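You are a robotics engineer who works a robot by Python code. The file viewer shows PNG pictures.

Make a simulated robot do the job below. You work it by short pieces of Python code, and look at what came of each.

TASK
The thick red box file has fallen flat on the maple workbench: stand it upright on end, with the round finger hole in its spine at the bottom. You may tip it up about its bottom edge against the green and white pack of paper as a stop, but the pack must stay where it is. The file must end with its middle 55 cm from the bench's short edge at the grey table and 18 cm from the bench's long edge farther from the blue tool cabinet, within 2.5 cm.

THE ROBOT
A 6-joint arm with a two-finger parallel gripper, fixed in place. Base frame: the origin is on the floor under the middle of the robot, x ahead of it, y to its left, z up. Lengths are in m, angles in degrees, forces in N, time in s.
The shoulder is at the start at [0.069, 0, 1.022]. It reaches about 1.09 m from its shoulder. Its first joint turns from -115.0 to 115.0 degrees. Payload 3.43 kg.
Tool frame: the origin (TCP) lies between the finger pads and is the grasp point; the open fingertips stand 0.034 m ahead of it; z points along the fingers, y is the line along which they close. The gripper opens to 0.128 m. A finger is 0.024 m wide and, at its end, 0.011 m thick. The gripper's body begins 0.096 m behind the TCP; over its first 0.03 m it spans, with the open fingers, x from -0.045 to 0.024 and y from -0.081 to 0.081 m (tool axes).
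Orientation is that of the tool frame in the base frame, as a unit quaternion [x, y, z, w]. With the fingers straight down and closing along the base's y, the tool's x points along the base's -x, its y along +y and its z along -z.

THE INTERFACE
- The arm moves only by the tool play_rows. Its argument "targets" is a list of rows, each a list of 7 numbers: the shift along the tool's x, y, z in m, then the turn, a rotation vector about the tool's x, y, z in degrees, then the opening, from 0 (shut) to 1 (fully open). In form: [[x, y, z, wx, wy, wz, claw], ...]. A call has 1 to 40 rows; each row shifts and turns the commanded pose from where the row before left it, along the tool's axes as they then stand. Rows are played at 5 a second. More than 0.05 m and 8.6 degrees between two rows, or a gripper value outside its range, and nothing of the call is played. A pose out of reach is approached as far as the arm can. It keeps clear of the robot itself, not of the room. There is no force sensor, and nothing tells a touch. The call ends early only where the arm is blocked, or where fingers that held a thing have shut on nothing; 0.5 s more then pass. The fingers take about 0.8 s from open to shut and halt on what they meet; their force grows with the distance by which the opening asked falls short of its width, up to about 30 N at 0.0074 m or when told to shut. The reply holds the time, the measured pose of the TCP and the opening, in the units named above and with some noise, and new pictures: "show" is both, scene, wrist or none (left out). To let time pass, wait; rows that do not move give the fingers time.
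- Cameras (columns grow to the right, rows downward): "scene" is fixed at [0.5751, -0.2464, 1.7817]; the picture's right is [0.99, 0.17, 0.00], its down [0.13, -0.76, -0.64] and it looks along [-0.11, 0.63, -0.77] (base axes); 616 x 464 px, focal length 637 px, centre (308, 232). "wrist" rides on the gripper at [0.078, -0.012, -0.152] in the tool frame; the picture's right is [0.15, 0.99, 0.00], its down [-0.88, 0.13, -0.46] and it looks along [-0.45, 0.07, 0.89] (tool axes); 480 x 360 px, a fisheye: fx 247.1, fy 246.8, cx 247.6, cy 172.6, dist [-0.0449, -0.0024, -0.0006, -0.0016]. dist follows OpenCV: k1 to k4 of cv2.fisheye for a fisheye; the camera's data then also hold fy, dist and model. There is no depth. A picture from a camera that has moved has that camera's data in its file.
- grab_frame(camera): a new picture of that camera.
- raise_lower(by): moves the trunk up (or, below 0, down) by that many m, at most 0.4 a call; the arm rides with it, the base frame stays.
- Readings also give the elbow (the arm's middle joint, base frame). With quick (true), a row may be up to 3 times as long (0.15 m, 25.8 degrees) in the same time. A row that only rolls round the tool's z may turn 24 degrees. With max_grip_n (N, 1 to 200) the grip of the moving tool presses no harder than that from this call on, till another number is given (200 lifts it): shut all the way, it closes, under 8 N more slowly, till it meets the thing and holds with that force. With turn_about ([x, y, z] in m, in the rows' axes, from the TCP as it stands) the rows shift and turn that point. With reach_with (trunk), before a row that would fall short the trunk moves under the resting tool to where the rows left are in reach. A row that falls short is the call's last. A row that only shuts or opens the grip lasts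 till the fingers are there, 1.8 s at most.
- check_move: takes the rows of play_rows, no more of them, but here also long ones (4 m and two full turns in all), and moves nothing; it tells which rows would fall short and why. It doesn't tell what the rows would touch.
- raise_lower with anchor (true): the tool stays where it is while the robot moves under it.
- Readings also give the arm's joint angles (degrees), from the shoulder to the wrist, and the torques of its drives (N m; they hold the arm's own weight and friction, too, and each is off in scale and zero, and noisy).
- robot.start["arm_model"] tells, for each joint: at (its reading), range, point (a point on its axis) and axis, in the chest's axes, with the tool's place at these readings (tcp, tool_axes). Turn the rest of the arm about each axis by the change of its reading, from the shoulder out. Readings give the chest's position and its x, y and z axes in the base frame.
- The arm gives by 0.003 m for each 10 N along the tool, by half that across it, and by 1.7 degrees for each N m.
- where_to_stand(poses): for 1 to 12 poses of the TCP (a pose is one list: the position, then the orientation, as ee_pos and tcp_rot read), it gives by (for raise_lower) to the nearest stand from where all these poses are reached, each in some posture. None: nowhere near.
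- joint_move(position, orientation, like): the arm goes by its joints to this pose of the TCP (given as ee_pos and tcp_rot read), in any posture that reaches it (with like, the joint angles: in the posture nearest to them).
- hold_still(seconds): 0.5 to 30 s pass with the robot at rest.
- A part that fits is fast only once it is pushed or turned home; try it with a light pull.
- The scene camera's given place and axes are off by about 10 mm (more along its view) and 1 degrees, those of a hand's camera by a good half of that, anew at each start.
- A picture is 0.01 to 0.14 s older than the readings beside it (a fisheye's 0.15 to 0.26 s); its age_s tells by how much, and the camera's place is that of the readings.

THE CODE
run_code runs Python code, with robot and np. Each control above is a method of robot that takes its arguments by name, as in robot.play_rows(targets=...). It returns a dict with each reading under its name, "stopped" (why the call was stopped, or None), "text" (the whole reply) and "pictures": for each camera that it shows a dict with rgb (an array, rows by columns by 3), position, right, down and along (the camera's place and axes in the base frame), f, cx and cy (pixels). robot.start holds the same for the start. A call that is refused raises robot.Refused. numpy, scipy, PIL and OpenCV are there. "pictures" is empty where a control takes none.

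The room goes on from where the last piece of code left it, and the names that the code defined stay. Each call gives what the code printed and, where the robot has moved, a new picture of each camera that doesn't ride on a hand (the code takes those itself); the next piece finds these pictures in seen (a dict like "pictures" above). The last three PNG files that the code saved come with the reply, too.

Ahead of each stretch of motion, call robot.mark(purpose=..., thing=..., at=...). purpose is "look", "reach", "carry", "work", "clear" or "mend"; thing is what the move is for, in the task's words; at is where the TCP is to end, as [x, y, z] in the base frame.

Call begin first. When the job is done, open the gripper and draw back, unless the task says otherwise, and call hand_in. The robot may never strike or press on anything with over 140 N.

Request:
begin()

```text
The code runs in /workdir/runs/start0.
t: 0.0
ee_pos: [0.1657, 0.4401, 0.9499]
tcp_rot: [0.001, 1.0, 0.0, 0.001]
finger_gap: 0.1281
joint angles: [-77.7, 7.7, 0.0, 121.0, 0.0, 51.3, 77.7]
joint torques: [0.44, -12.03, 0.17, -8.31, 0.09, 0.15, -0.04]
elbow: [0.0902, 0.0943, 1.4321]
trunk travel left (down, up): [-0.537, 0.253]
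chest position: [0.0694, -0.0009, 1.0212]
chest axes: [[1.0, 0.0004, 0.0], [-0.0004, 1.0, -0.0001], [0.0, 0.0001, 1.0]]
at 0 s; pictures: scene
```

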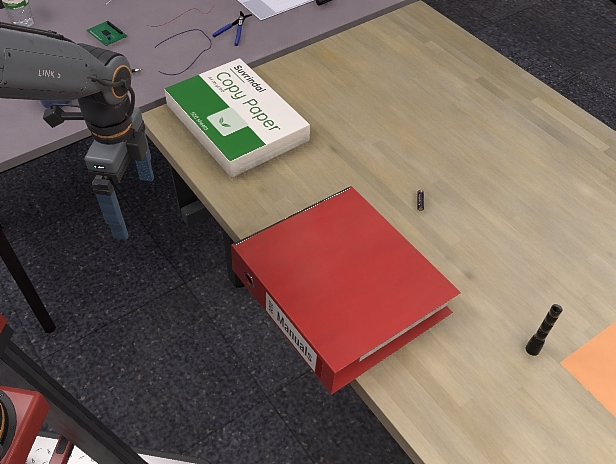

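```python
import numpy as np, cv2
from PIL import Image
s=robot.start
for k,v in s.items():
    if k!='pictures': print(k, v)
for k,v in s['pictures'].items():
    print(k,{a:b for a,b in v.items() if a!='rgb'})
sc=robot.grab_frame(camera='scene'); wr=robot.grab_frame(camera='wrist')
print(sc.keys())
P=sc['pictures']['scene']; W=wr['pictures']['wrist']
print({a:b for a,b in W.items() if a!='rgb'})
Image.fromarray(P['rgb']).resize((1848,1392),Image.LANCZOS).save('scene.png')
Image.fromarray(W['rgb']).resize((1440,1080),Image.LANCZOS).save('wrist.png')
```

```text
stopped None
text t: 0.0
ee_pos: [0.1657, 0.4401, 0.9499]
tcp_rot: [0.001, 1.0, 0.0, 0.001]
finger_gap: 0.1281
joint angles: [-77.7, 7.7, 0.0, 121.0, 0.0, 51.3, 77.7]
joint torques: [0.44, -12.03, 0.17, -8.31, 0.09, 0.15, -0.04]
elbow: [0.0902, 0.0943, 1.4321]
trunk travel left (down, up): [-0.537, 0.253]
chest position: [0.0694, -0.0009, 1.0212]
chest axes: [[1.0, 0.0004, 0.0], [-0.0004, 1.0, -0.0001], [0.0, 0.0001, 1.0]]
t 0.0
ee_pos [0.1657, 0.4401, 0.9499]
tcp_rot [0.001, 1.0, 0.0, 0.001]
finger_gap 0.1281
joint angles [-77.7, 7.7, 0.0, 121.0, 0.0, 51.3, 77.7]
joint torques [0.44, -12.03, 0.17, -8.31, 0.09, 0.15, -0.04]
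elbow [0.0902, 0.0943, 1.4321]
trunk travel left (down, up) [-0.537, 0.253]
chest position [0.0694, -0.0009, 1.0212]
chest axes [[1.0, 0.0004, 0.0], [-0.0004, 1.0, -0.0001], [0.0, 0.0001, 1.0]]
arm_model {'at': [-77.68, 7.72, 0.0, 120.99, 0.0, 51.29, 77.66], 'range': [[-112.0, 112.0], [-18.0, 155.0], [0.0, 0.0], [2.0, 147.0], [-164.0, 164.0], [-115.0, 115.0], [-172.0, 172.0]], 'point': [[0.0, -0.0001, -0.0999], [0.0, -0.0001, 0.0001], [0.0036, 0.0164, 0.125], [0.0207, 0.0947, 0.4108], [0.0486, 0.2223, 0.3588], [0.0961, 0.44, 0.1802], [0.0961, 0.44, 0.1102]], 'axis': [[0.0, 0.0001, -1.0], [-0.977, 0.2134, 0.0], [0.0, 0.0, 0.0], [-0.977, 0.2134, 0.0], [0.1665, 0.7624, -0.6253], [-0.977, 0.2134, 0.0], [0.0, 0.0001, -1.0]], 'slides': [False, False, False, False, False, False, False], 'tcp': [0.0961, 0.44, -0.0708], 'tool_axes': [[-1.0, -0.0004, 0.0], [-0.0004, 1.0, 0.0001], [0.0, 0.0001, -1.0]]}
scene {'position': array([ 0.5751, -0.2464,  1.7817]), 'right': array([0.9859, 0.1671, 0.    ]), 'down': array([ 0.128 , -0.7552, -0.6429]), 'along': array([-0.1074,  0.6338, -0.766 ]), 'f': 637.4, 'cx': 308.0, 'cy': 232.0, 'age_s': 0.108}
wrist {'position': array([0.0874, 0.4286, 1.1024]), 'right': array([-1.464e-01,  9.892e-01, -8.000e-04]), 'down': array([0.8808, 0.1308, 0.455 ]), 'along': array([ 0.4503,  0.0659, -0.8904]), 'f': 247.1, 'cx': 247.6, 'cy': 172.6, 'fy': 246.8, 'dist': array([-0.0449, -0.0024, -0.0006, -0.0016]), 'model': 'fisheye', 'age_s': 0.24}
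dict_keys(['stopped', 'text', 'taken', 'pictures'])
{'position': array([0.0874, 0.4286, 1.1024]), 'right': array([-1.464e-01,  9.892e-01, -8.000e-04]), 'down': array([0.8808, 0.1308, 0.455 ]), 'along': array([ 0.4503,  0.0659, -0.8904]), 'f': 247.1, 'cx': 247.6, 'cy': 172.6, 'fy': 246.8, 'dist': array([-0.0449, -0.0024, -0.0006, -0.0016]), 'model': 'fisheye', 'age_s': 0.24}
at 0 s; pictures: scene.png, wrist.png
```

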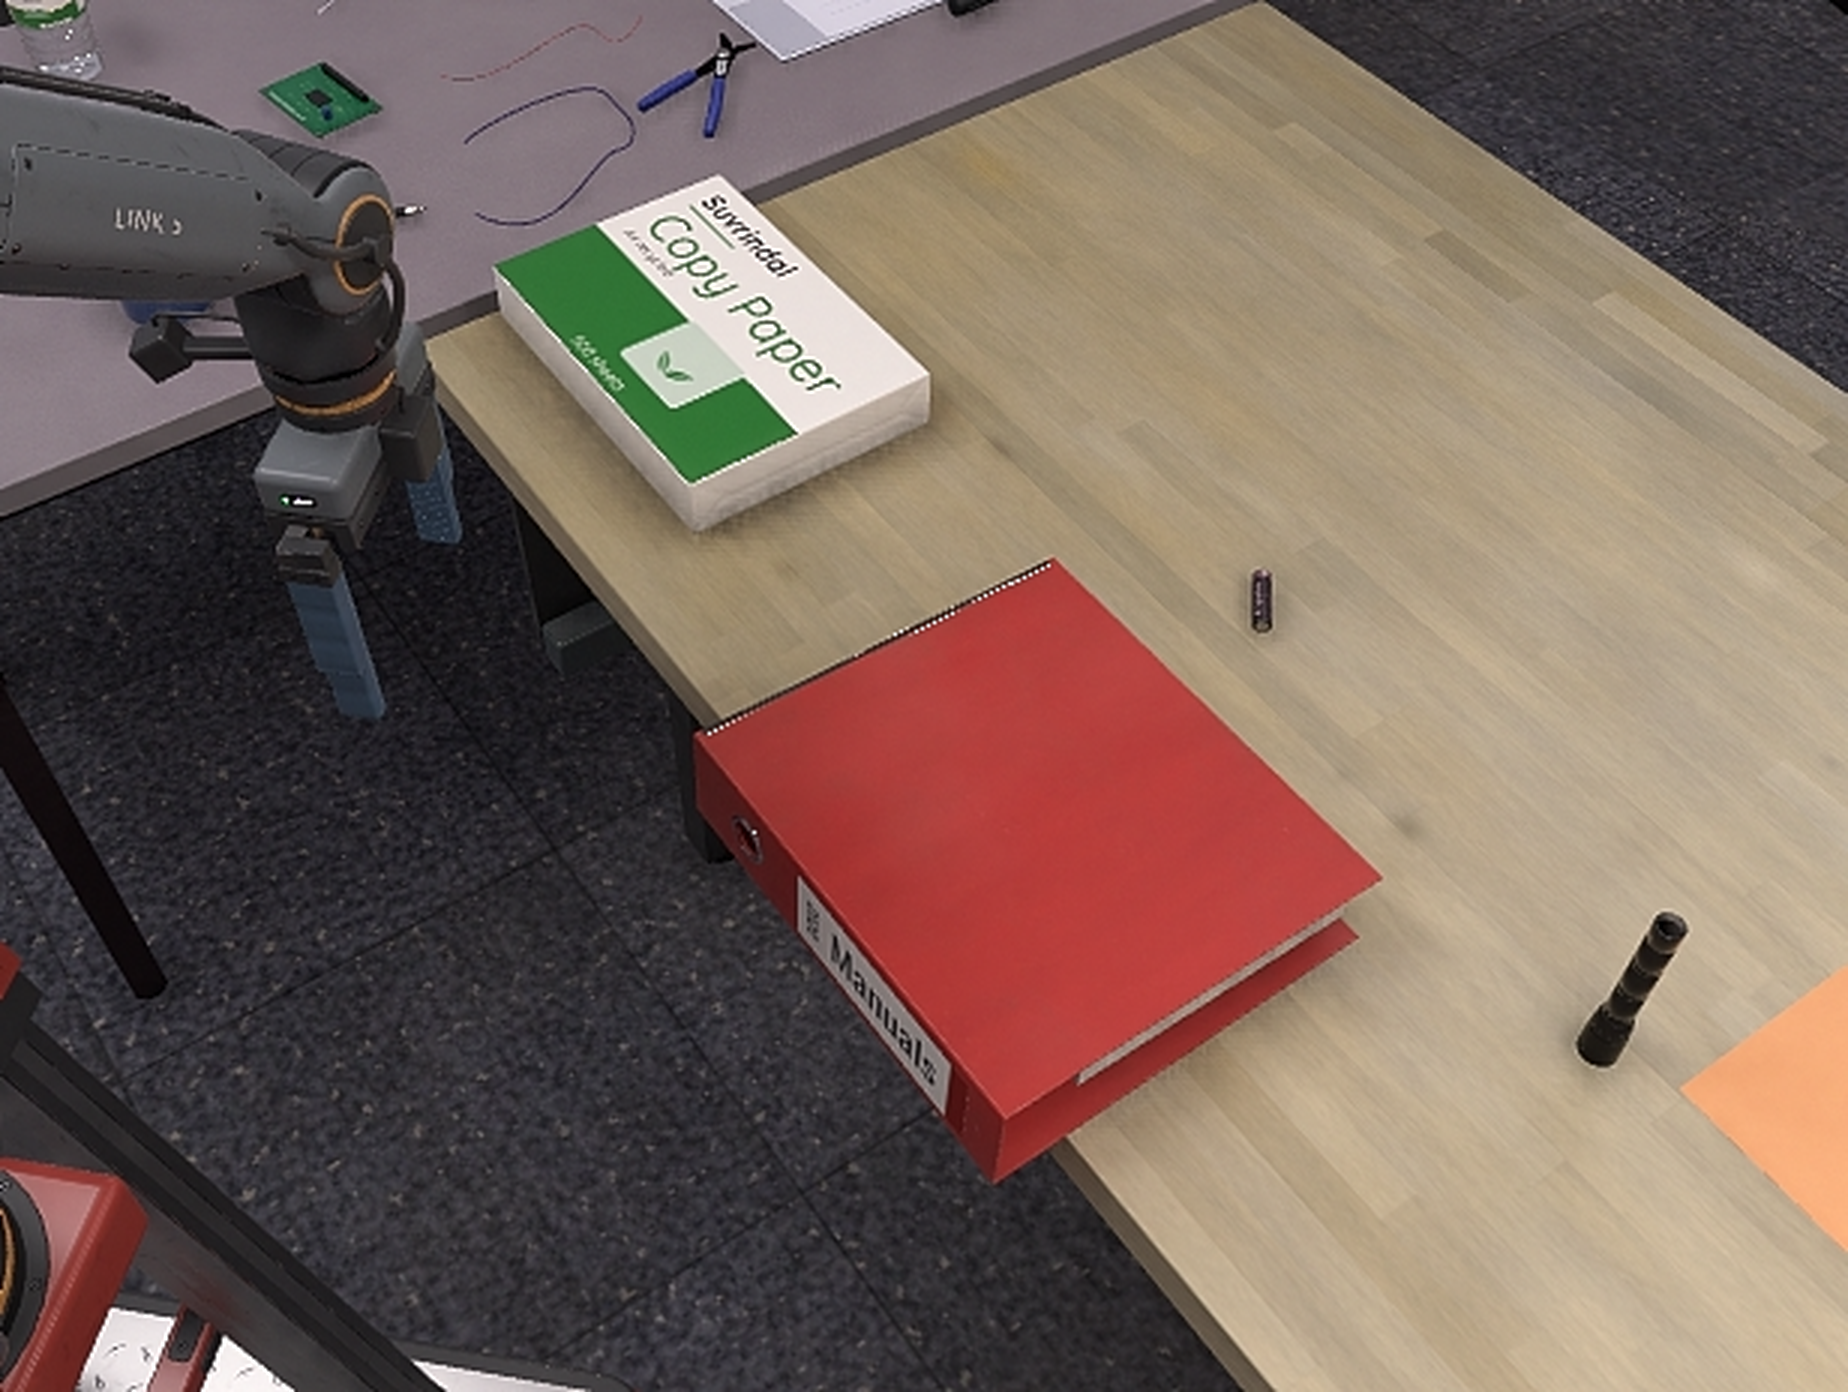

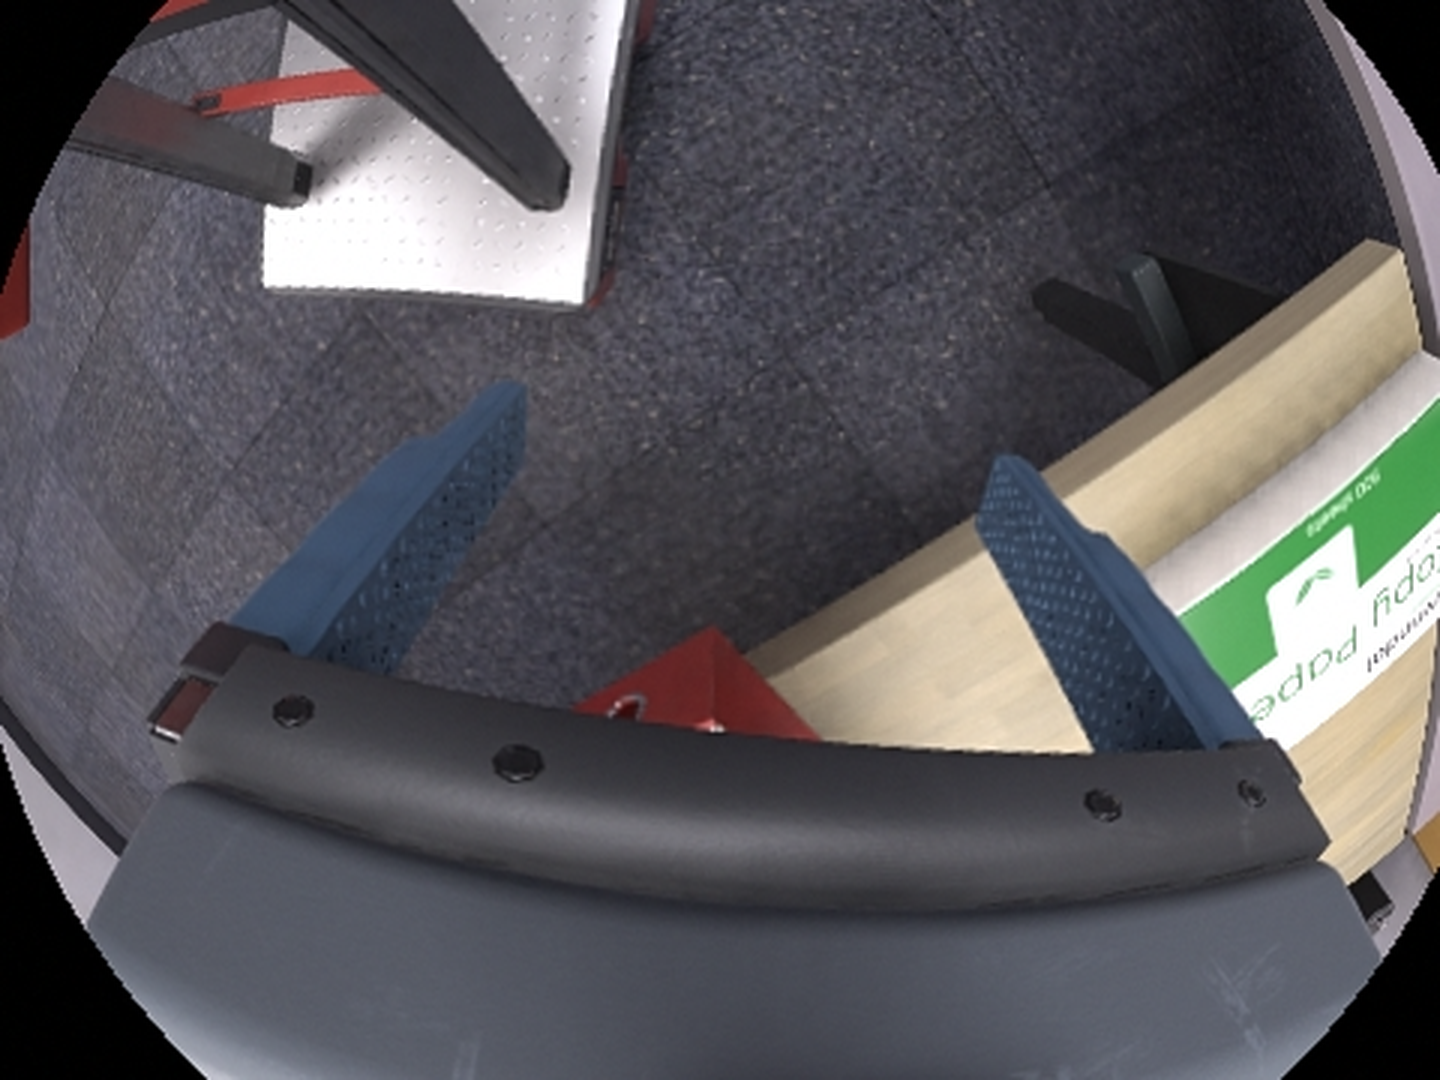

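```python
from scipy.spatial.transform import Rotation as Rot
def ray(C,u,v):
    if C.get('model')=='fisheye':
        K=np.array([[C['f'],0,C['cx']],[0,C['fy'],C['cy']],[0,0,1.]])
        xd=(u-C['cx'])/C['f']; yd=(v-C['cy'])/C['fy']; td=np.hypot(xd,yd); k=C['dist']; t=td
        for _ in range(30):
            t=t-(t*(1+k[0]*t**2+k[1]*t**4+k[2]*t**6+k[3]*t**8)-td)/(1+3*k[0]*t**2+5*k[1]*t**4+7*k[2]*t**6+9*k[3]*t**8)
        d=np.array([np.sin(t)*xd/td,np.sin(t)*yd/td,np.cos(t)])
    else:
        d=np.array([(u-C['cx'])/C['f'],(v-C['cy'])/C['f'],1.])
    d=d[0]*np.array(C['right'])+d[1]*np.array(C['down'])+d[2]*np.array(C['along'])
    return np.array(C['position']),d/np.linalg.norm(d)
def proj(C,p):
    q=np.array(p)-np.array(C['position']); x,y,z=q@C['right'],q@C['down'],q@C['along']
    if C.get('model')=='fisheye':
        r=np.hypot(x,y); t=np.arctan2(r,z); k=C['dist']; td=t*(1+k[0]*t**2+k[1]*t**4+k[2]*t**6+k[3]*t**8)
        return np.array([C['cx']+C['f']*td*x/r,C['cy']+C['fy']*td*y/r])
    return np.array([C['cx']+C['f']*x/z,C['cy']+C['f']*y/z])
def onz(C,u,v,z):
    o,d=ray(C,u,v); return o+d*(z-o[2])/d[2]
def tri(*rs):
    A=np.zeros((3,3));b=np.zeros(3)
    for o,d in rs:
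        M=np.eye(3)-np.outer(d,d);A+=M;b+=M@o
    p=np.linalg.solve(A,b)
    return p,[round(float(np.linalg.norm(np.cross(p-o,d))),4) for o,d in rs]
def avg(cam,n=8):
    fr=[robot.grab_frame(camera=cam)['pictures'][cam] for i in range(n)]
    C=dict(fr[-1]); C['rgb']=np.mean([f['rgb'].astype(float) for f in fr],0).round().astype(np.uint8); return C
def crop(C,u0,v0,u1,v1,k,name=None,gain=1.0,pts=[]):
    im=np.clip(C['rgb'][v0:v1,u0:u1].astype(float)*gain,0,255).astype(np.uint8)
    im=cv2.resize(im,None,fx=k,fy=k,interpolation=cv2.INTER_CUBIC)
    for u in range((u0+9)//10*10,u1,10):
        x=int((u-u0+.5)*k); cv2.line(im,(x,0),(x,8),(255,255,0),1); cv2.putText(im,str(u),(x-12,20),0,0.38,(255,255,0),1)
    for v in range((v0+9)//10*10,v1,10):
        y=int((v-v0+.5)*k); cv2.line(im,(0,y),(8,y),(255,255,0),1); cv2.putText(im,str(v),(10,y+4),0,0.38,(255,255,0),1)
    for u in range((u0+9)//10*10,u1,10):
        for v in range((v0+9)//10*10,v1,10):
            cv2.circle(im,(int((u-u0+.5)*k),int((v-v0+.5)*k)),1,(0,255,255),-1)
    for p in pts:
        cv2.circle(im,(int((p[0]-u0+.5)*k),int((p[1]-v0+.5)*k)),4,(0,255,0),1)
    if name: Image.fromarray(im).save(name)
    return im
P0=avg('scene');W0=avg('wrist')
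crop(P0,220,170,480,410,5,'a.png',1.3)
crop(P0,130,40,330,200,6,'b.png',1.1)
crop(W0,180,60,480,300,5,'c.png')
```

```text
at 0 s; pictures: a.png, b.png, c.png
```

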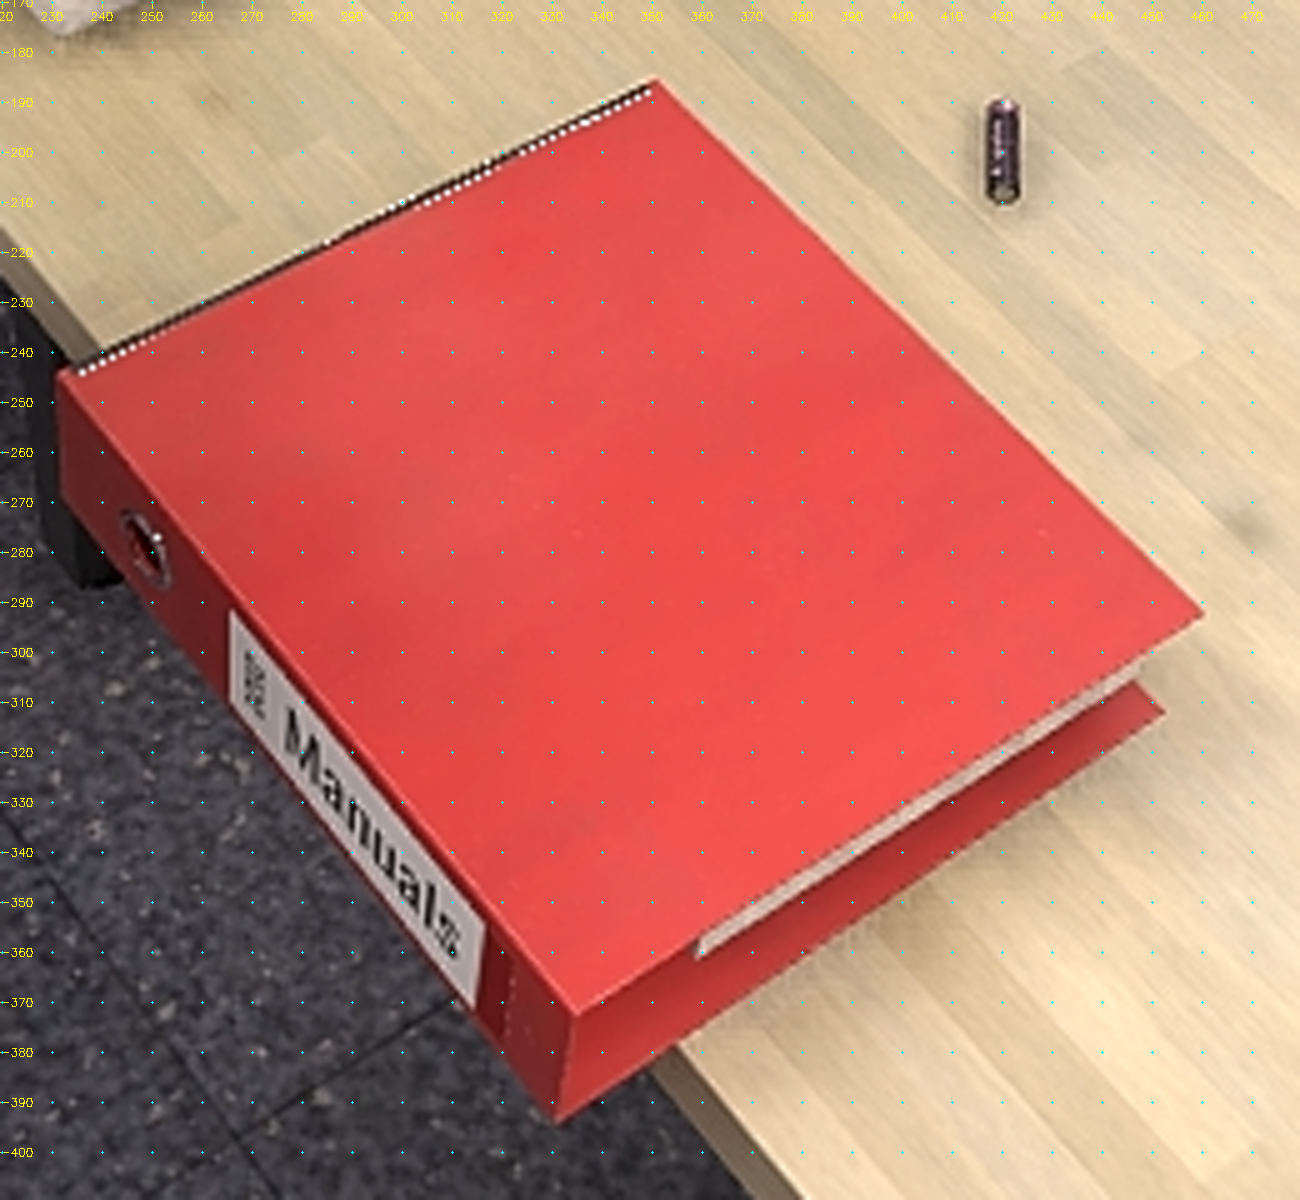

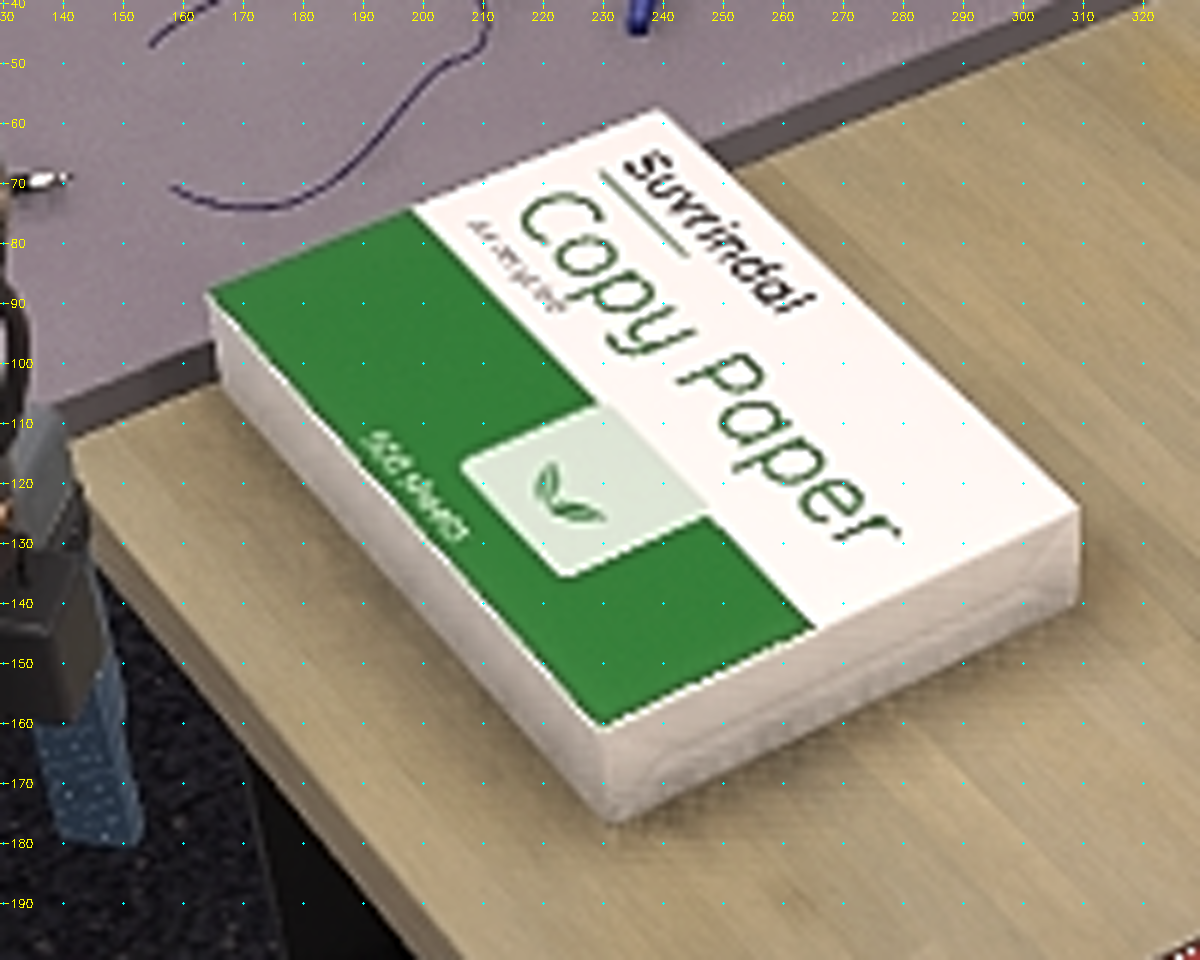

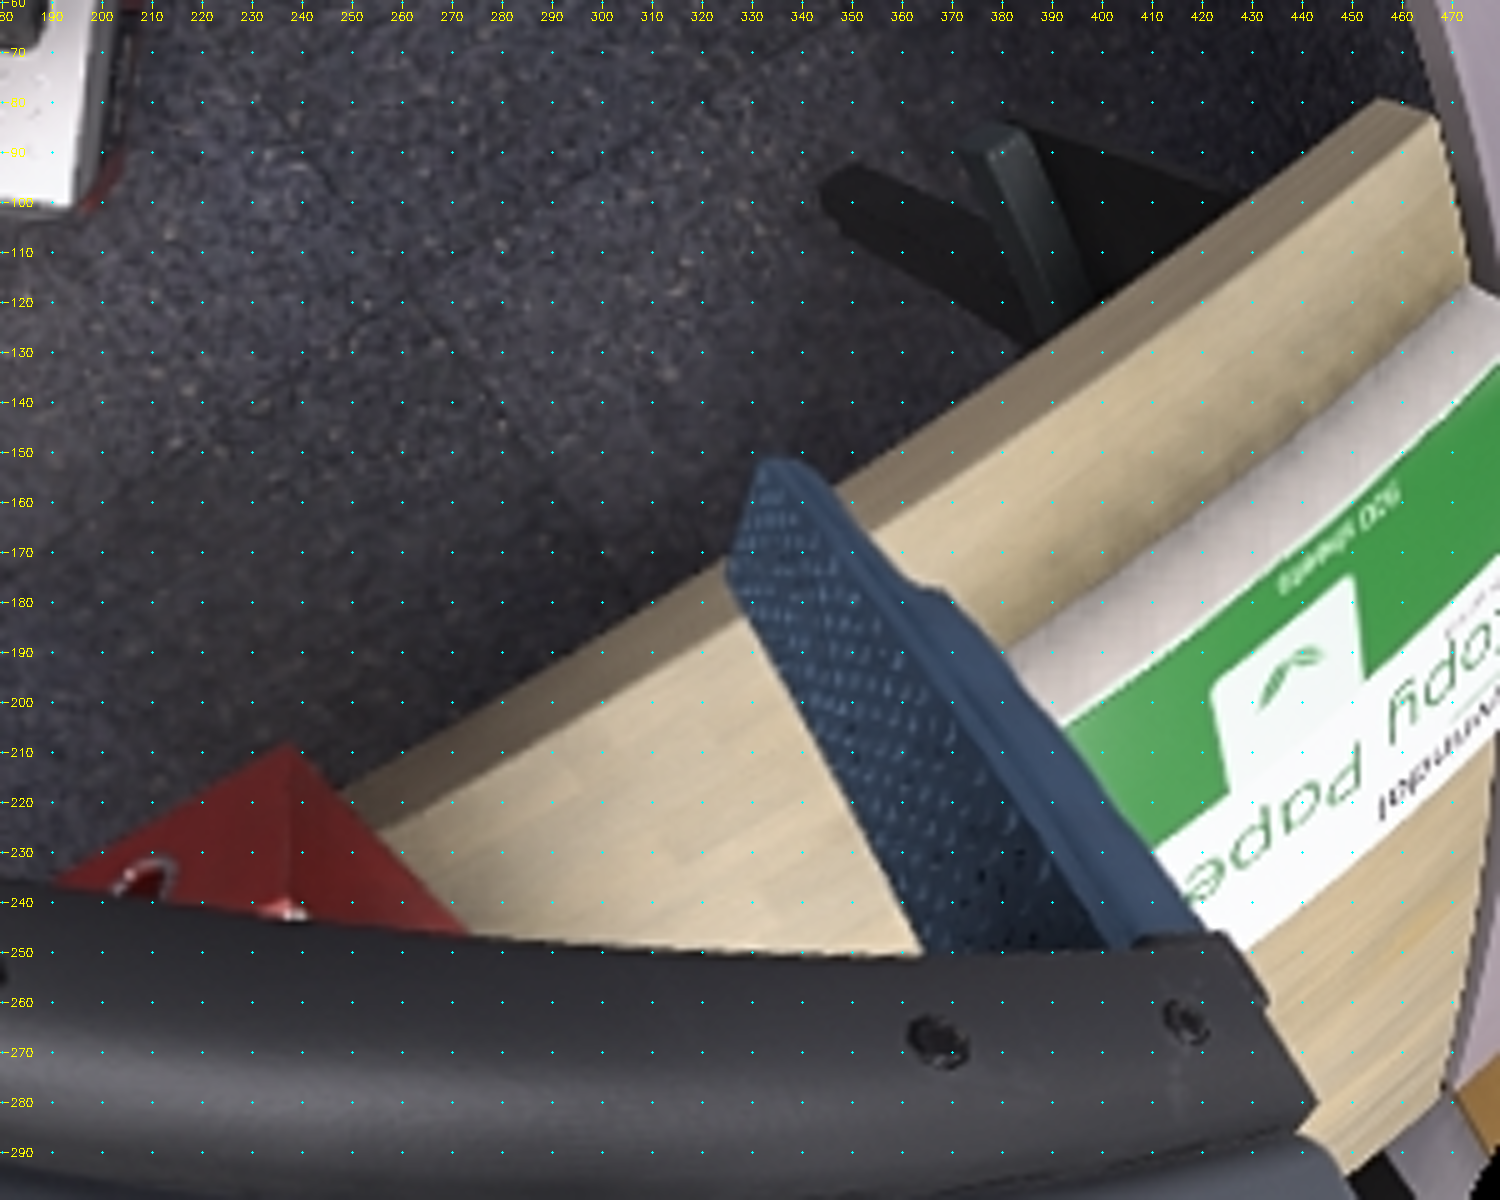

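```python
pairs={'benchcorner':((141,113),(467,83.5)),'filelow':((232,268),(237.5,208)),'hole':((248.5,279.5),(208,237.5)),
'packbot':((166.5,103.5),(473.5,116)),'logo1':((206,117),(450.5,174)),'logo2':((223.5,136),(421.5,197)),'logo3':((229,107),(452.5,195.5)),'logo4':((247.5,125),(425.5,217.5))}
for k,(a,b) in pairs.items(): print(k,tri(ray(P0,*a),ray(W0,*b)))
for z in (0.72,0.74,0.76):
    print('z',z)
    for k,uv in {'c0':(141,113),'near1':(207,200),'near2':(380,409),'near3':(355,378.5),'far0':(421,0.5),'far1':(615,132),'short':(300,48),'f_bl':(232,268),'f_tl':(331,394),'f_tr':(452.5,312),'p1':(166.5,103.5),'p2':(232,177),'p3':(309,139.5)}.items():
        print(k,onz(P0,*uv,z).round(4))
    q=[onz(P0,*uv,z+0.08) for uv in [(231,244),(351,185),(460.5,292),(334.5,372.5)]]
    print(np.round(q,4),[np.linalg.norm(q[i]-q[(i+1)%4]).round(4) for i in range(4)])
    q=[onz(P0,*uv,z+0.052) for uv in [(164,88),(239.5,57.5),(309.5,124),(230,161)]]
    print(np.round(q,4),[np.linalg.norm(q[i]-q[(i+1)%4]).round(4) for i in range(4)])
# fingers
R=Rot.from_quat(s['tcp_rot']).as_matrix(); p=np.array(s['ee_pos'])
pts=[p+R@np.array([x,y,0.034]) for x in(-.012,.012) for y in (-.075,-.064,.064,.075)]
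crop(P0,70,130,180,260,8,'a.png',1.8,[proj(P0,q) for q in pts])
crop(W0,120,100,380,220,5,'b.png',1.4,[proj(W0,q) for q in pts])
```

```text
benchcorner (array([0.00826132, 0.81210231, 0.81942578]), [0.0206, 0.0206])
filelow (array([0.30636222, 0.44858271, 0.79850912]), [0.0048, 0.0048])
hole (array([0.35008571, 0.40916675, 0.82525674]), [0.0046, 0.0046])
packbot (array([0.05592397, 0.85807213, 0.81830469]), [0.0198, 0.0198])
logo1 (array([0.17090752, 0.7925819 , 0.85178546]), [0.0163, 0.0163])
logo2 (array([0.2221821 , 0.74001492, 0.85094514]), [0.0153, 0.0153])
logo3 (array([0.21173701, 0.83976174, 0.84638833]), [0.0174, 0.0174])
logo4 (array([0.26467041, 0.78783486, 0.84559053]), [0.0167, 0.0167])
z 0.72
c0 [-0.0652  0.9551  0.72  ]
near1 [0.1843 0.6873 0.72  ]
near2 [0.6195 0.2515 0.72  ]
near3 [0.569  0.3027 0.72  ]
far0 [0.6168 1.6232 0.72  ]
far1 [1.1296 1.0829 0.72  ]
short [0.2884 1.3079 0.72  ]
f_bl [0.287  0.5095 0.72  ]
f_tl [0.5302 0.2652 0.72  ]
f_tr [0.7408 0.477  0.72  ]
p1 [-0.0123  1.0031  0.72  ]
p2 [0.2225 0.7683 0.72  ]
p3 [0.3787 0.9273 0.72  ]
[[0.2924 0.5098 0.8   ]
 [0.5063 0.7109 0.8   ]
 [0.742  0.4694 0.8   ]
 [0.5338 0.2665 0.8   ]] [np.float64(0.2936), np.float64(0.3374), np.float64(0.2907), np.float64(0.3427)]
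[[-0.0089  1.0006  0.772 ]
 [ 0.15    1.1614  0.772 ]
 [ 0.3803  0.9248  0.772 ]
 [ 0.2228  0.7678  0.772 ]] [np.float64(0.226), np.float64(0.3302), np.float64(0.2224), np.float64(0.3285)]
z 0.74
c0 [-0.0532  0.9324  0.74  ]
near1 [0.1917 0.6697 0.74  ]
near2 [0.6187 0.2421 0.74  ]
near3 [0.5691 0.2923 0.74  ]
far0 [0.616 1.588 0.74 ]
far1 [1.1191 1.0578 0.74  ]
short [0.2938 1.2786 0.74  ]
f_bl [0.2924 0.4953 0.74  ]
f_tl [0.5311 0.2556 0.74  ]
f_tr [0.7377 0.4634 0.74  ]
p1 [-0.0012  0.9796  0.74  ]
p2 [0.2291 0.7491 0.74  ]
p3 [0.3824 0.9052 0.74  ]
[[0.2981 0.4944 0.82  ]
 [0.5077 0.6914 0.82  ]
 [0.7386 0.4549 0.82  ]
 [0.5346 0.2561 0.82  ]] [np.float64(0.2877), np.float64(0.3306), np.float64(0.2848), np.float64(0.3358)]
[[0.0027 0.9759 0.792 ]
 [0.1584 1.1335 0.792 ]
 [0.3842 0.9016 0.792 ]
 [0.2297 0.7477 0.792 ]] [np.float64(0.2216), np.float64(0.3236), np.float64(0.218), np.float64(0.322)]
z 0.76
c0 [-0.0411  0.9098  0.76  ]
near1 [0.1991 0.6521 0.76  ]
near2 [0.6178 0.2328 0.76  ]
near3 [0.5692 0.282  0.76  ]
far0 [0.6152 1.5528 0.76  ]
far1 [1.1087 1.0328 0.76  ]
short [0.2992 1.2493 0.76  ]
f_bl [0.2978 0.481  0.76  ]
f_tl [0.5319 0.246  0.76  ]
f_tr [0.7346 0.4497 0.76  ]
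p1 [0.0099 0.956  0.76  ]
p2 [0.2357 0.73   0.76  ]
p3 [0.3861 0.8831 0.76  ]
[[0.3039 0.479  0.84  ]
 [0.5091 0.6719 0.84  ]
 [0.7352 0.4403 0.84  ]
 [0.5355 0.2456 0.84  ]] [np.float64(0.2817), np.float64(0.3237), np.float64(0.2789), np.float64(0.3288)]
[[0.0142 0.9512 0.812 ]
 [0.1668 1.1056 0.812 ]
 [0.388  0.8784 0.812 ]
 [0.2367 0.7276 0.812 ]] [np.float64(0.2171), np.float64(0.3171), np.float64(0.2136), np.float64(0.3155)]
at 0 s; pictures: a.png, b.png
```

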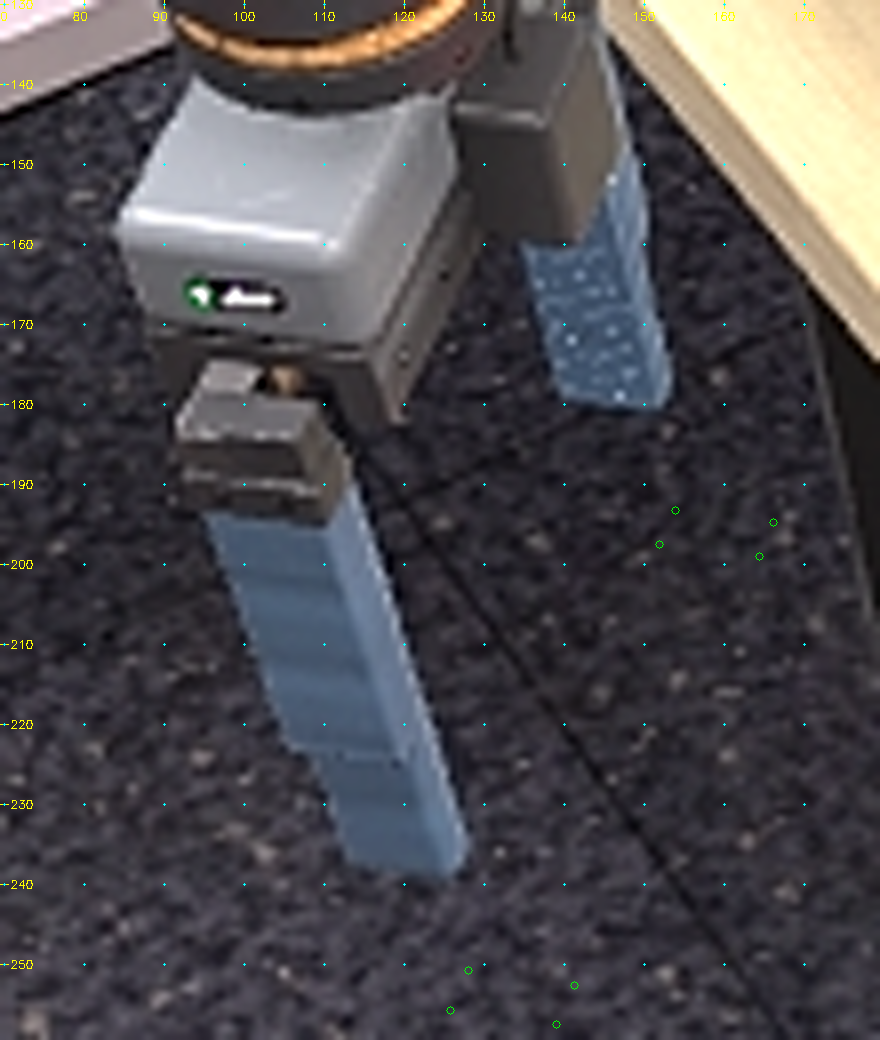

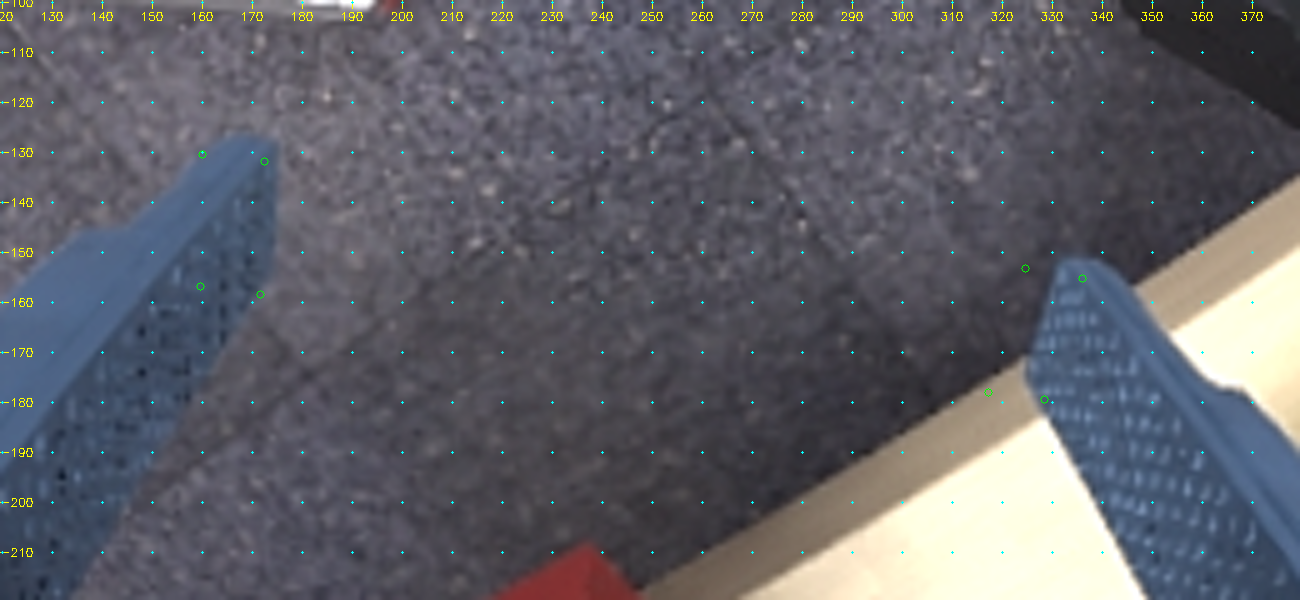

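```python
from scipy.optimize import least_squares
from scipy.ndimage import map_coordinates, gaussian_filter
def pose(r): return np.array(r['ee_pos']),Rot.from_quat(r['tcp_rot']).as_matrix()
def corr(C,d):
    A=np.array([C['right'],C['down'],C['along']]).T
    U,_,Vt=np.linalg.svd(A);A=U@Vt
    B=A@Rot.from_rotvec(d[3:]).as_matrix(); D=dict(C)
    D['position']=np.array(C['position'])+A@d[:3]; D['right'],D['down'],D['along']=B.T; return D
def edgepts(C,a,b,n=12,w=3.0,mid=None):
    a=np.array(a,float);b=np.array(b,float);t=(b-a)/np.linalg.norm(b-a);nn=np.array([-t[1],t[0]])
    im=C['rgb'].astype(float);out=[]
    ss=np.arange(-w,w+.01,.1)
    for f in np.linspace(0,1,n):
        c=a+(b-a)*f
        out.append(snap(im,c,t,w))
    return np.array(out)
def snap(im,c,t,w):
    nn=np.array([-t[1],t[0]]);ss=np.arange(-w,w+.01,.1)
    def prof(o):
        q=c[None,None]+(ss+o)[:,None,None]*nn+np.arange(-2,2.1,1)[None,:,None]*t
        return np.stack([map_coordinates(im[...,k],[q[...,1],q[...,0]],order=1,mode='nearest').mean(1) for k in range(3)],1)
    g=np.linalg.norm(prof(.7)-prof(-.7),axis=1); i=g.argmax()
    m=(abs(ss-ss[i])<1.0); ww=np.clip(g-0.6*g[i],0,None)*m
    return c+nn*(ss*ww).sum()/ww.sum()
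names=['bz','bx','by','byaw','bw','bt','pu','pv','pyaw','pl','pw','ph','fu','fv','fyaw','fH','fD','fT']
x0=np.r_[np.zeros(12),[0.78,-0.04,0.88,-0.785,0.9,0.03, 0.01,0.08,0,0.3,0.21,0.052, 0.54,-0.05,0,0.32,0.28,0.078]]
def Rz(a): return Rot.from_rotvec([0,0,a]).as_matrix()
class M:
    def __init__(s,x):
        s.ds=x[:6];s.dw=x[6:12]
        for n,v in zip(names,x[12:]): setattr(s,n,v)
        s.R=Rz(s.byaw);s.o=np.array([s.bx,s.by,s.bz])
    def B(s,u,v,w=0): return s.o+s.R@np.array([u,v,w])
    def toB(s,p): return s.R.T@(np.array(p)-s.o)
    def pk(s,a,b,c): return s.B(*(np.array([s.pu,s.pv,0])+Rz(s.pyaw)@np.array([a*s.pl,b*s.pw,c*s.ph])))
    def fl(s,a,b,c): return s.B(*(np.array([s.fu,s.fv,0])+Rz(s.fyaw)@np.array([a*s.fH,b*s.fD,c*s.fT])))
    def cam(s,C): return corr(C,s.dw if C.get('model')=='fisheye' else s.ds)
obs=[] # (kind, C, fn, data, sigma)
def addp(C,fn,uv,sg=1.0,tag=''): obs.append(('p',C,fn,np.array(uv,float),sg,tag))
def addl(C,fn,pts,sg=0.7,tag=''):
    A=np.array([C['right'],C['down'],C['along']])
    loc=np.array([np.linalg.solve(A.T,ray(C,*q)[1]) for q in pts])
    obs.append(('l',C,fn,loc,sg,tag))
def addt(C1,uv1,C2,uv2,zfn,sg=1.0,tag=''): obs.append(('t',C1,zfn,(uv1,C2,np.array(uv2,float)),sg,tag))
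def res1(m,o):
    k,C,fn,d,sg,tag=o; C=m.cam(C)
    if k=='p': return (proj(C,fn(m))-d)
    if k=='l':
        a,b=fn(m); n=np.cross(a-C['position'],b-C['position']); n/=np.linalg.norm(n)
        return d@np.array([C['right'],C['down'],C['along']])@n*C['f']
    if k=='t':
        if fn is None:
            C2=m.cam(d[1]);p,_=tri(ray(C,*d[0]),ray(C2,*d[2])); return np.r_[proj(C,p)-d[0],proj(C2,p)-d[2]]
        return proj(m.cam(d[1]),onz(C,*d[0],fn(m)))-d[2]
sig=np.r_[.008,.008,.015,[np.radians(1)]*3,.005,.005,.007,[np.radians(.6)]*3]
def res(x):
    m=M(x); return np.concatenate([x[:12]/sig,(x[12:]-x0[12:])/1.0]+[res1(m,o)/o[4] for o in obs])
def fit(x,verbose=True):
    r=least_squares(res,x,loss='soft_l1',f_scale=2.0,x_scale=0.01)
    sd=np.sqrt(np.diag(np.linalg.inv(r.jac.T@r.jac)))
    m=M(r.x)
    print('scene',(m.ds[:3]*1000).round(1),np.degrees(m.ds[3:]).round(2),'wrist',(m.dw[:3]*1000).round(1),np.degrees(m.dw[3:]).round(2))
    print({n:(round(float(v),4),round(float(e),4)) for n,v,e in zip(names,r.x[12:],sd[12:])})
    if verbose: print([(o[5],round(float(np.sqrt(np.mean(res1(m,o)**2))),2)) for o in obs])
    return r.x,m
allS=[];allW=[]
def L(C,a,b,fn,tag,n=8,w=2.5,store=None,sg=0.7):
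    e=edgepts(C,a,b,n,w); addl(C,fn,e,sg,tag)
    if store is not None: store.extend(e)
near=lambda m:(m.B(0,0),m.B(1,0)); nearlow=lambda m:(m.B(0,0,-m.bt),m.B(1,0,-m.bt)); short=lambda m:(m.B(0,0),m.B(0,1)); far=lambda m:(m.B(0,m.bw),m.B(1,m.bw))
FE=lambda a,b:(lambda m:(m.fl(*a),m.fl(*b))); PE=lambda a,b:(lambda m:(m.pk(*a),m.pk(*b)))
def sh(a,b,f=0.08):
    a=np.array(a,float);b=np.array(b,float); return a+(b-a)*f,b-(b-a)*f
L(P0,(150,131),(235,234),near,'near1',store=allS);L(P0,(359,383),(422,460),near,'near2',store=allS)
L(P0,(146,111),(163,104),short,'short1',3,store=allS);L(P0,(256,66),(414,3),short,'short2',store=allS)
L(P0,(427,4),(610,128),far,'far',store=allS)
L(P0,*sh((351,185),(460.5,292)),FE((0,1,1),(1,1,1)),'f_fore',store=allS)
L(P0,*sh((232,268),(331,394)),FE((0,0,0),(1,0,0)),'f_spl',w=1.2,store=allS)
for uv,c in [((231,244),(0,0,1)),((351,185),(0,1,1)),((460.5,292),(1,1,1)),((334.5,372.5),(1,0,1)),((232,268),(0,0,0)),((331,394.5),(1,0,0)),((452.5,312),(1,1,0))]:
    addp(P0,lambda m,c=c:m.fl(*c),uv,0.6,'f%d%d%d'%c)
for uv,c in [((163.5,88),(0,0,1)),((239.5,57.3),(0,1,1)),((310,124),(1,1,1)),((230,161.5),(1,0,1)),((166,103.5),(0,0,0)),((232,177.5),(1,0,0)),((309.3,140),(1,1,0))]:
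    addp(P0,lambda m,c=c:m.pk(*c),uv,0.9,'p%d%d%d'%c)
L(W0,(262,222.5),(322,186.5),near,'wnear1',5,store=allW);L(W0,(358,162.5),(461,86.5),near,'wnear2',6,store=allW)
L(W0,(254,214.5),(318,175.5),nearlow,'wlow1',5,store=allW);L(W0,(352,153.5),(450,83),nearlow,'wlow2',6,store=allW)
L(W0,(468,88),(472.5,111),short,'wshort',3,store=allW)
addp(W0,lambda m:m.fl(0,0,0),(237.5,208),0.7,'wf000')
L(W0,*sh((237.5,208),(190,236),.15),FE((0,0,0),(1,0,0)),'wf_spl',4,store=allW)
L(W0,*sh((237.5,208),(273,246),.15),FE((0,0,0),(0,1,0)),'wf_bot',4,store=allW)
L(W0,(395,202),(430,175),PE((0,0,1),(1,0,1)),'wp_top',3,store=allW,sg=1.5)
for k in ['logo1','logo2','logo3','logo4']: addt(P0,pairs[k][0],W0,pairs[k][1],lambda m:m.bz+m.ph,0.8,k)
p0,R0=pose(s)
T=lambda p,R,x,y,z:(lambda m:p+R@np.array([x,y,z]))
addp(W0,T(p0,R0,0,-.064,.034),(175,141),1.5,'wtipL');addp(W0,T(p0,R0,0,.064,.034),(327.7,163.5),1.5,'wtipR')
addp(P0,T(p0,R0,0,.064,.034),(145.8,180.3),1.0,'tipA');addp(P0,T(p0,R0,0,-.075,.034),(119.7,238.5),1.0,'tipB')
x,m=fit(x0)
crop(P0,0,0,616,464,3,'a.png',1.0,allS);crop(W0,180,60,480,300,5,'b.png',1,allW)
```

```text
scene [-4.  10.6 -0.6] [-0.92  1.23 -0.67] wrist [-5.   2.2  5. ] [-0.15  0.31 -0.33]
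{'bz': (0.7602, 0.0033), 'bx': (0.0022, 0.0035), 'by': (0.8444, 0.0061), 'byaw': (-0.7824, 0.0069), 'bw': (0.9122, 0.0108), 'bt': (0.0372, 0.0012), 'pu': (0.0038, 0.0026), 'pv': (0.0762, 0.0019), 'pyaw': (0.0029, 0.0054), 'pl': (0.301, 0.004), 'pw': (0.2115, 0.0029), 'ph': (0.0494, 0.0015), 'fu': (0.516, 0.0061), 'fv': (-0.0498, 0.0008), 'fyaw': (-0.0032, 0.0024), 'fH': (0.3203, 0.0036), 'fD': (0.2835, 0.0034), 'fT': (0.0709, 0.002)}
[('near1', 0.07), ('near2', 0.12), ('short1', 0.03), ('short2', 0.12), ('far', 0.14), ('f_fore', 0.25), ('f_spl', 0.65), ('f001', 1.55), ('f011', 1.24), ('f111', 0.38), ('f101', 1.92), ('f000', 0.65), ('f100', 0.38), ('f110', 0.58), ('p001', 0.34), ('p011', 0.23), ('p111', 0.1), ('p101', 0.15), ('p000', 0.43), ('p100', 0.19), ('p110', 0.18), ('wnear1', 0.31), ('wnear2', 0.18), ('wlow1', 0.12), ('wlow2', 0.06), ('wshort', 0.23), ('wf000', 0.11), ('wf_spl', 0.39), ('wf_bot', 0.19), ('wp_top', 0.3), ('logo1', 0.71), ('logo2', 0.24), ('logo3', 0.36), ('logo4', 0.35), ('wtipL', 0.25), ('wtipR', 0.75), ('tipA', 0.32), ('tipB', 0.31)]
at 0 s; pictures: a.png, b.png
```

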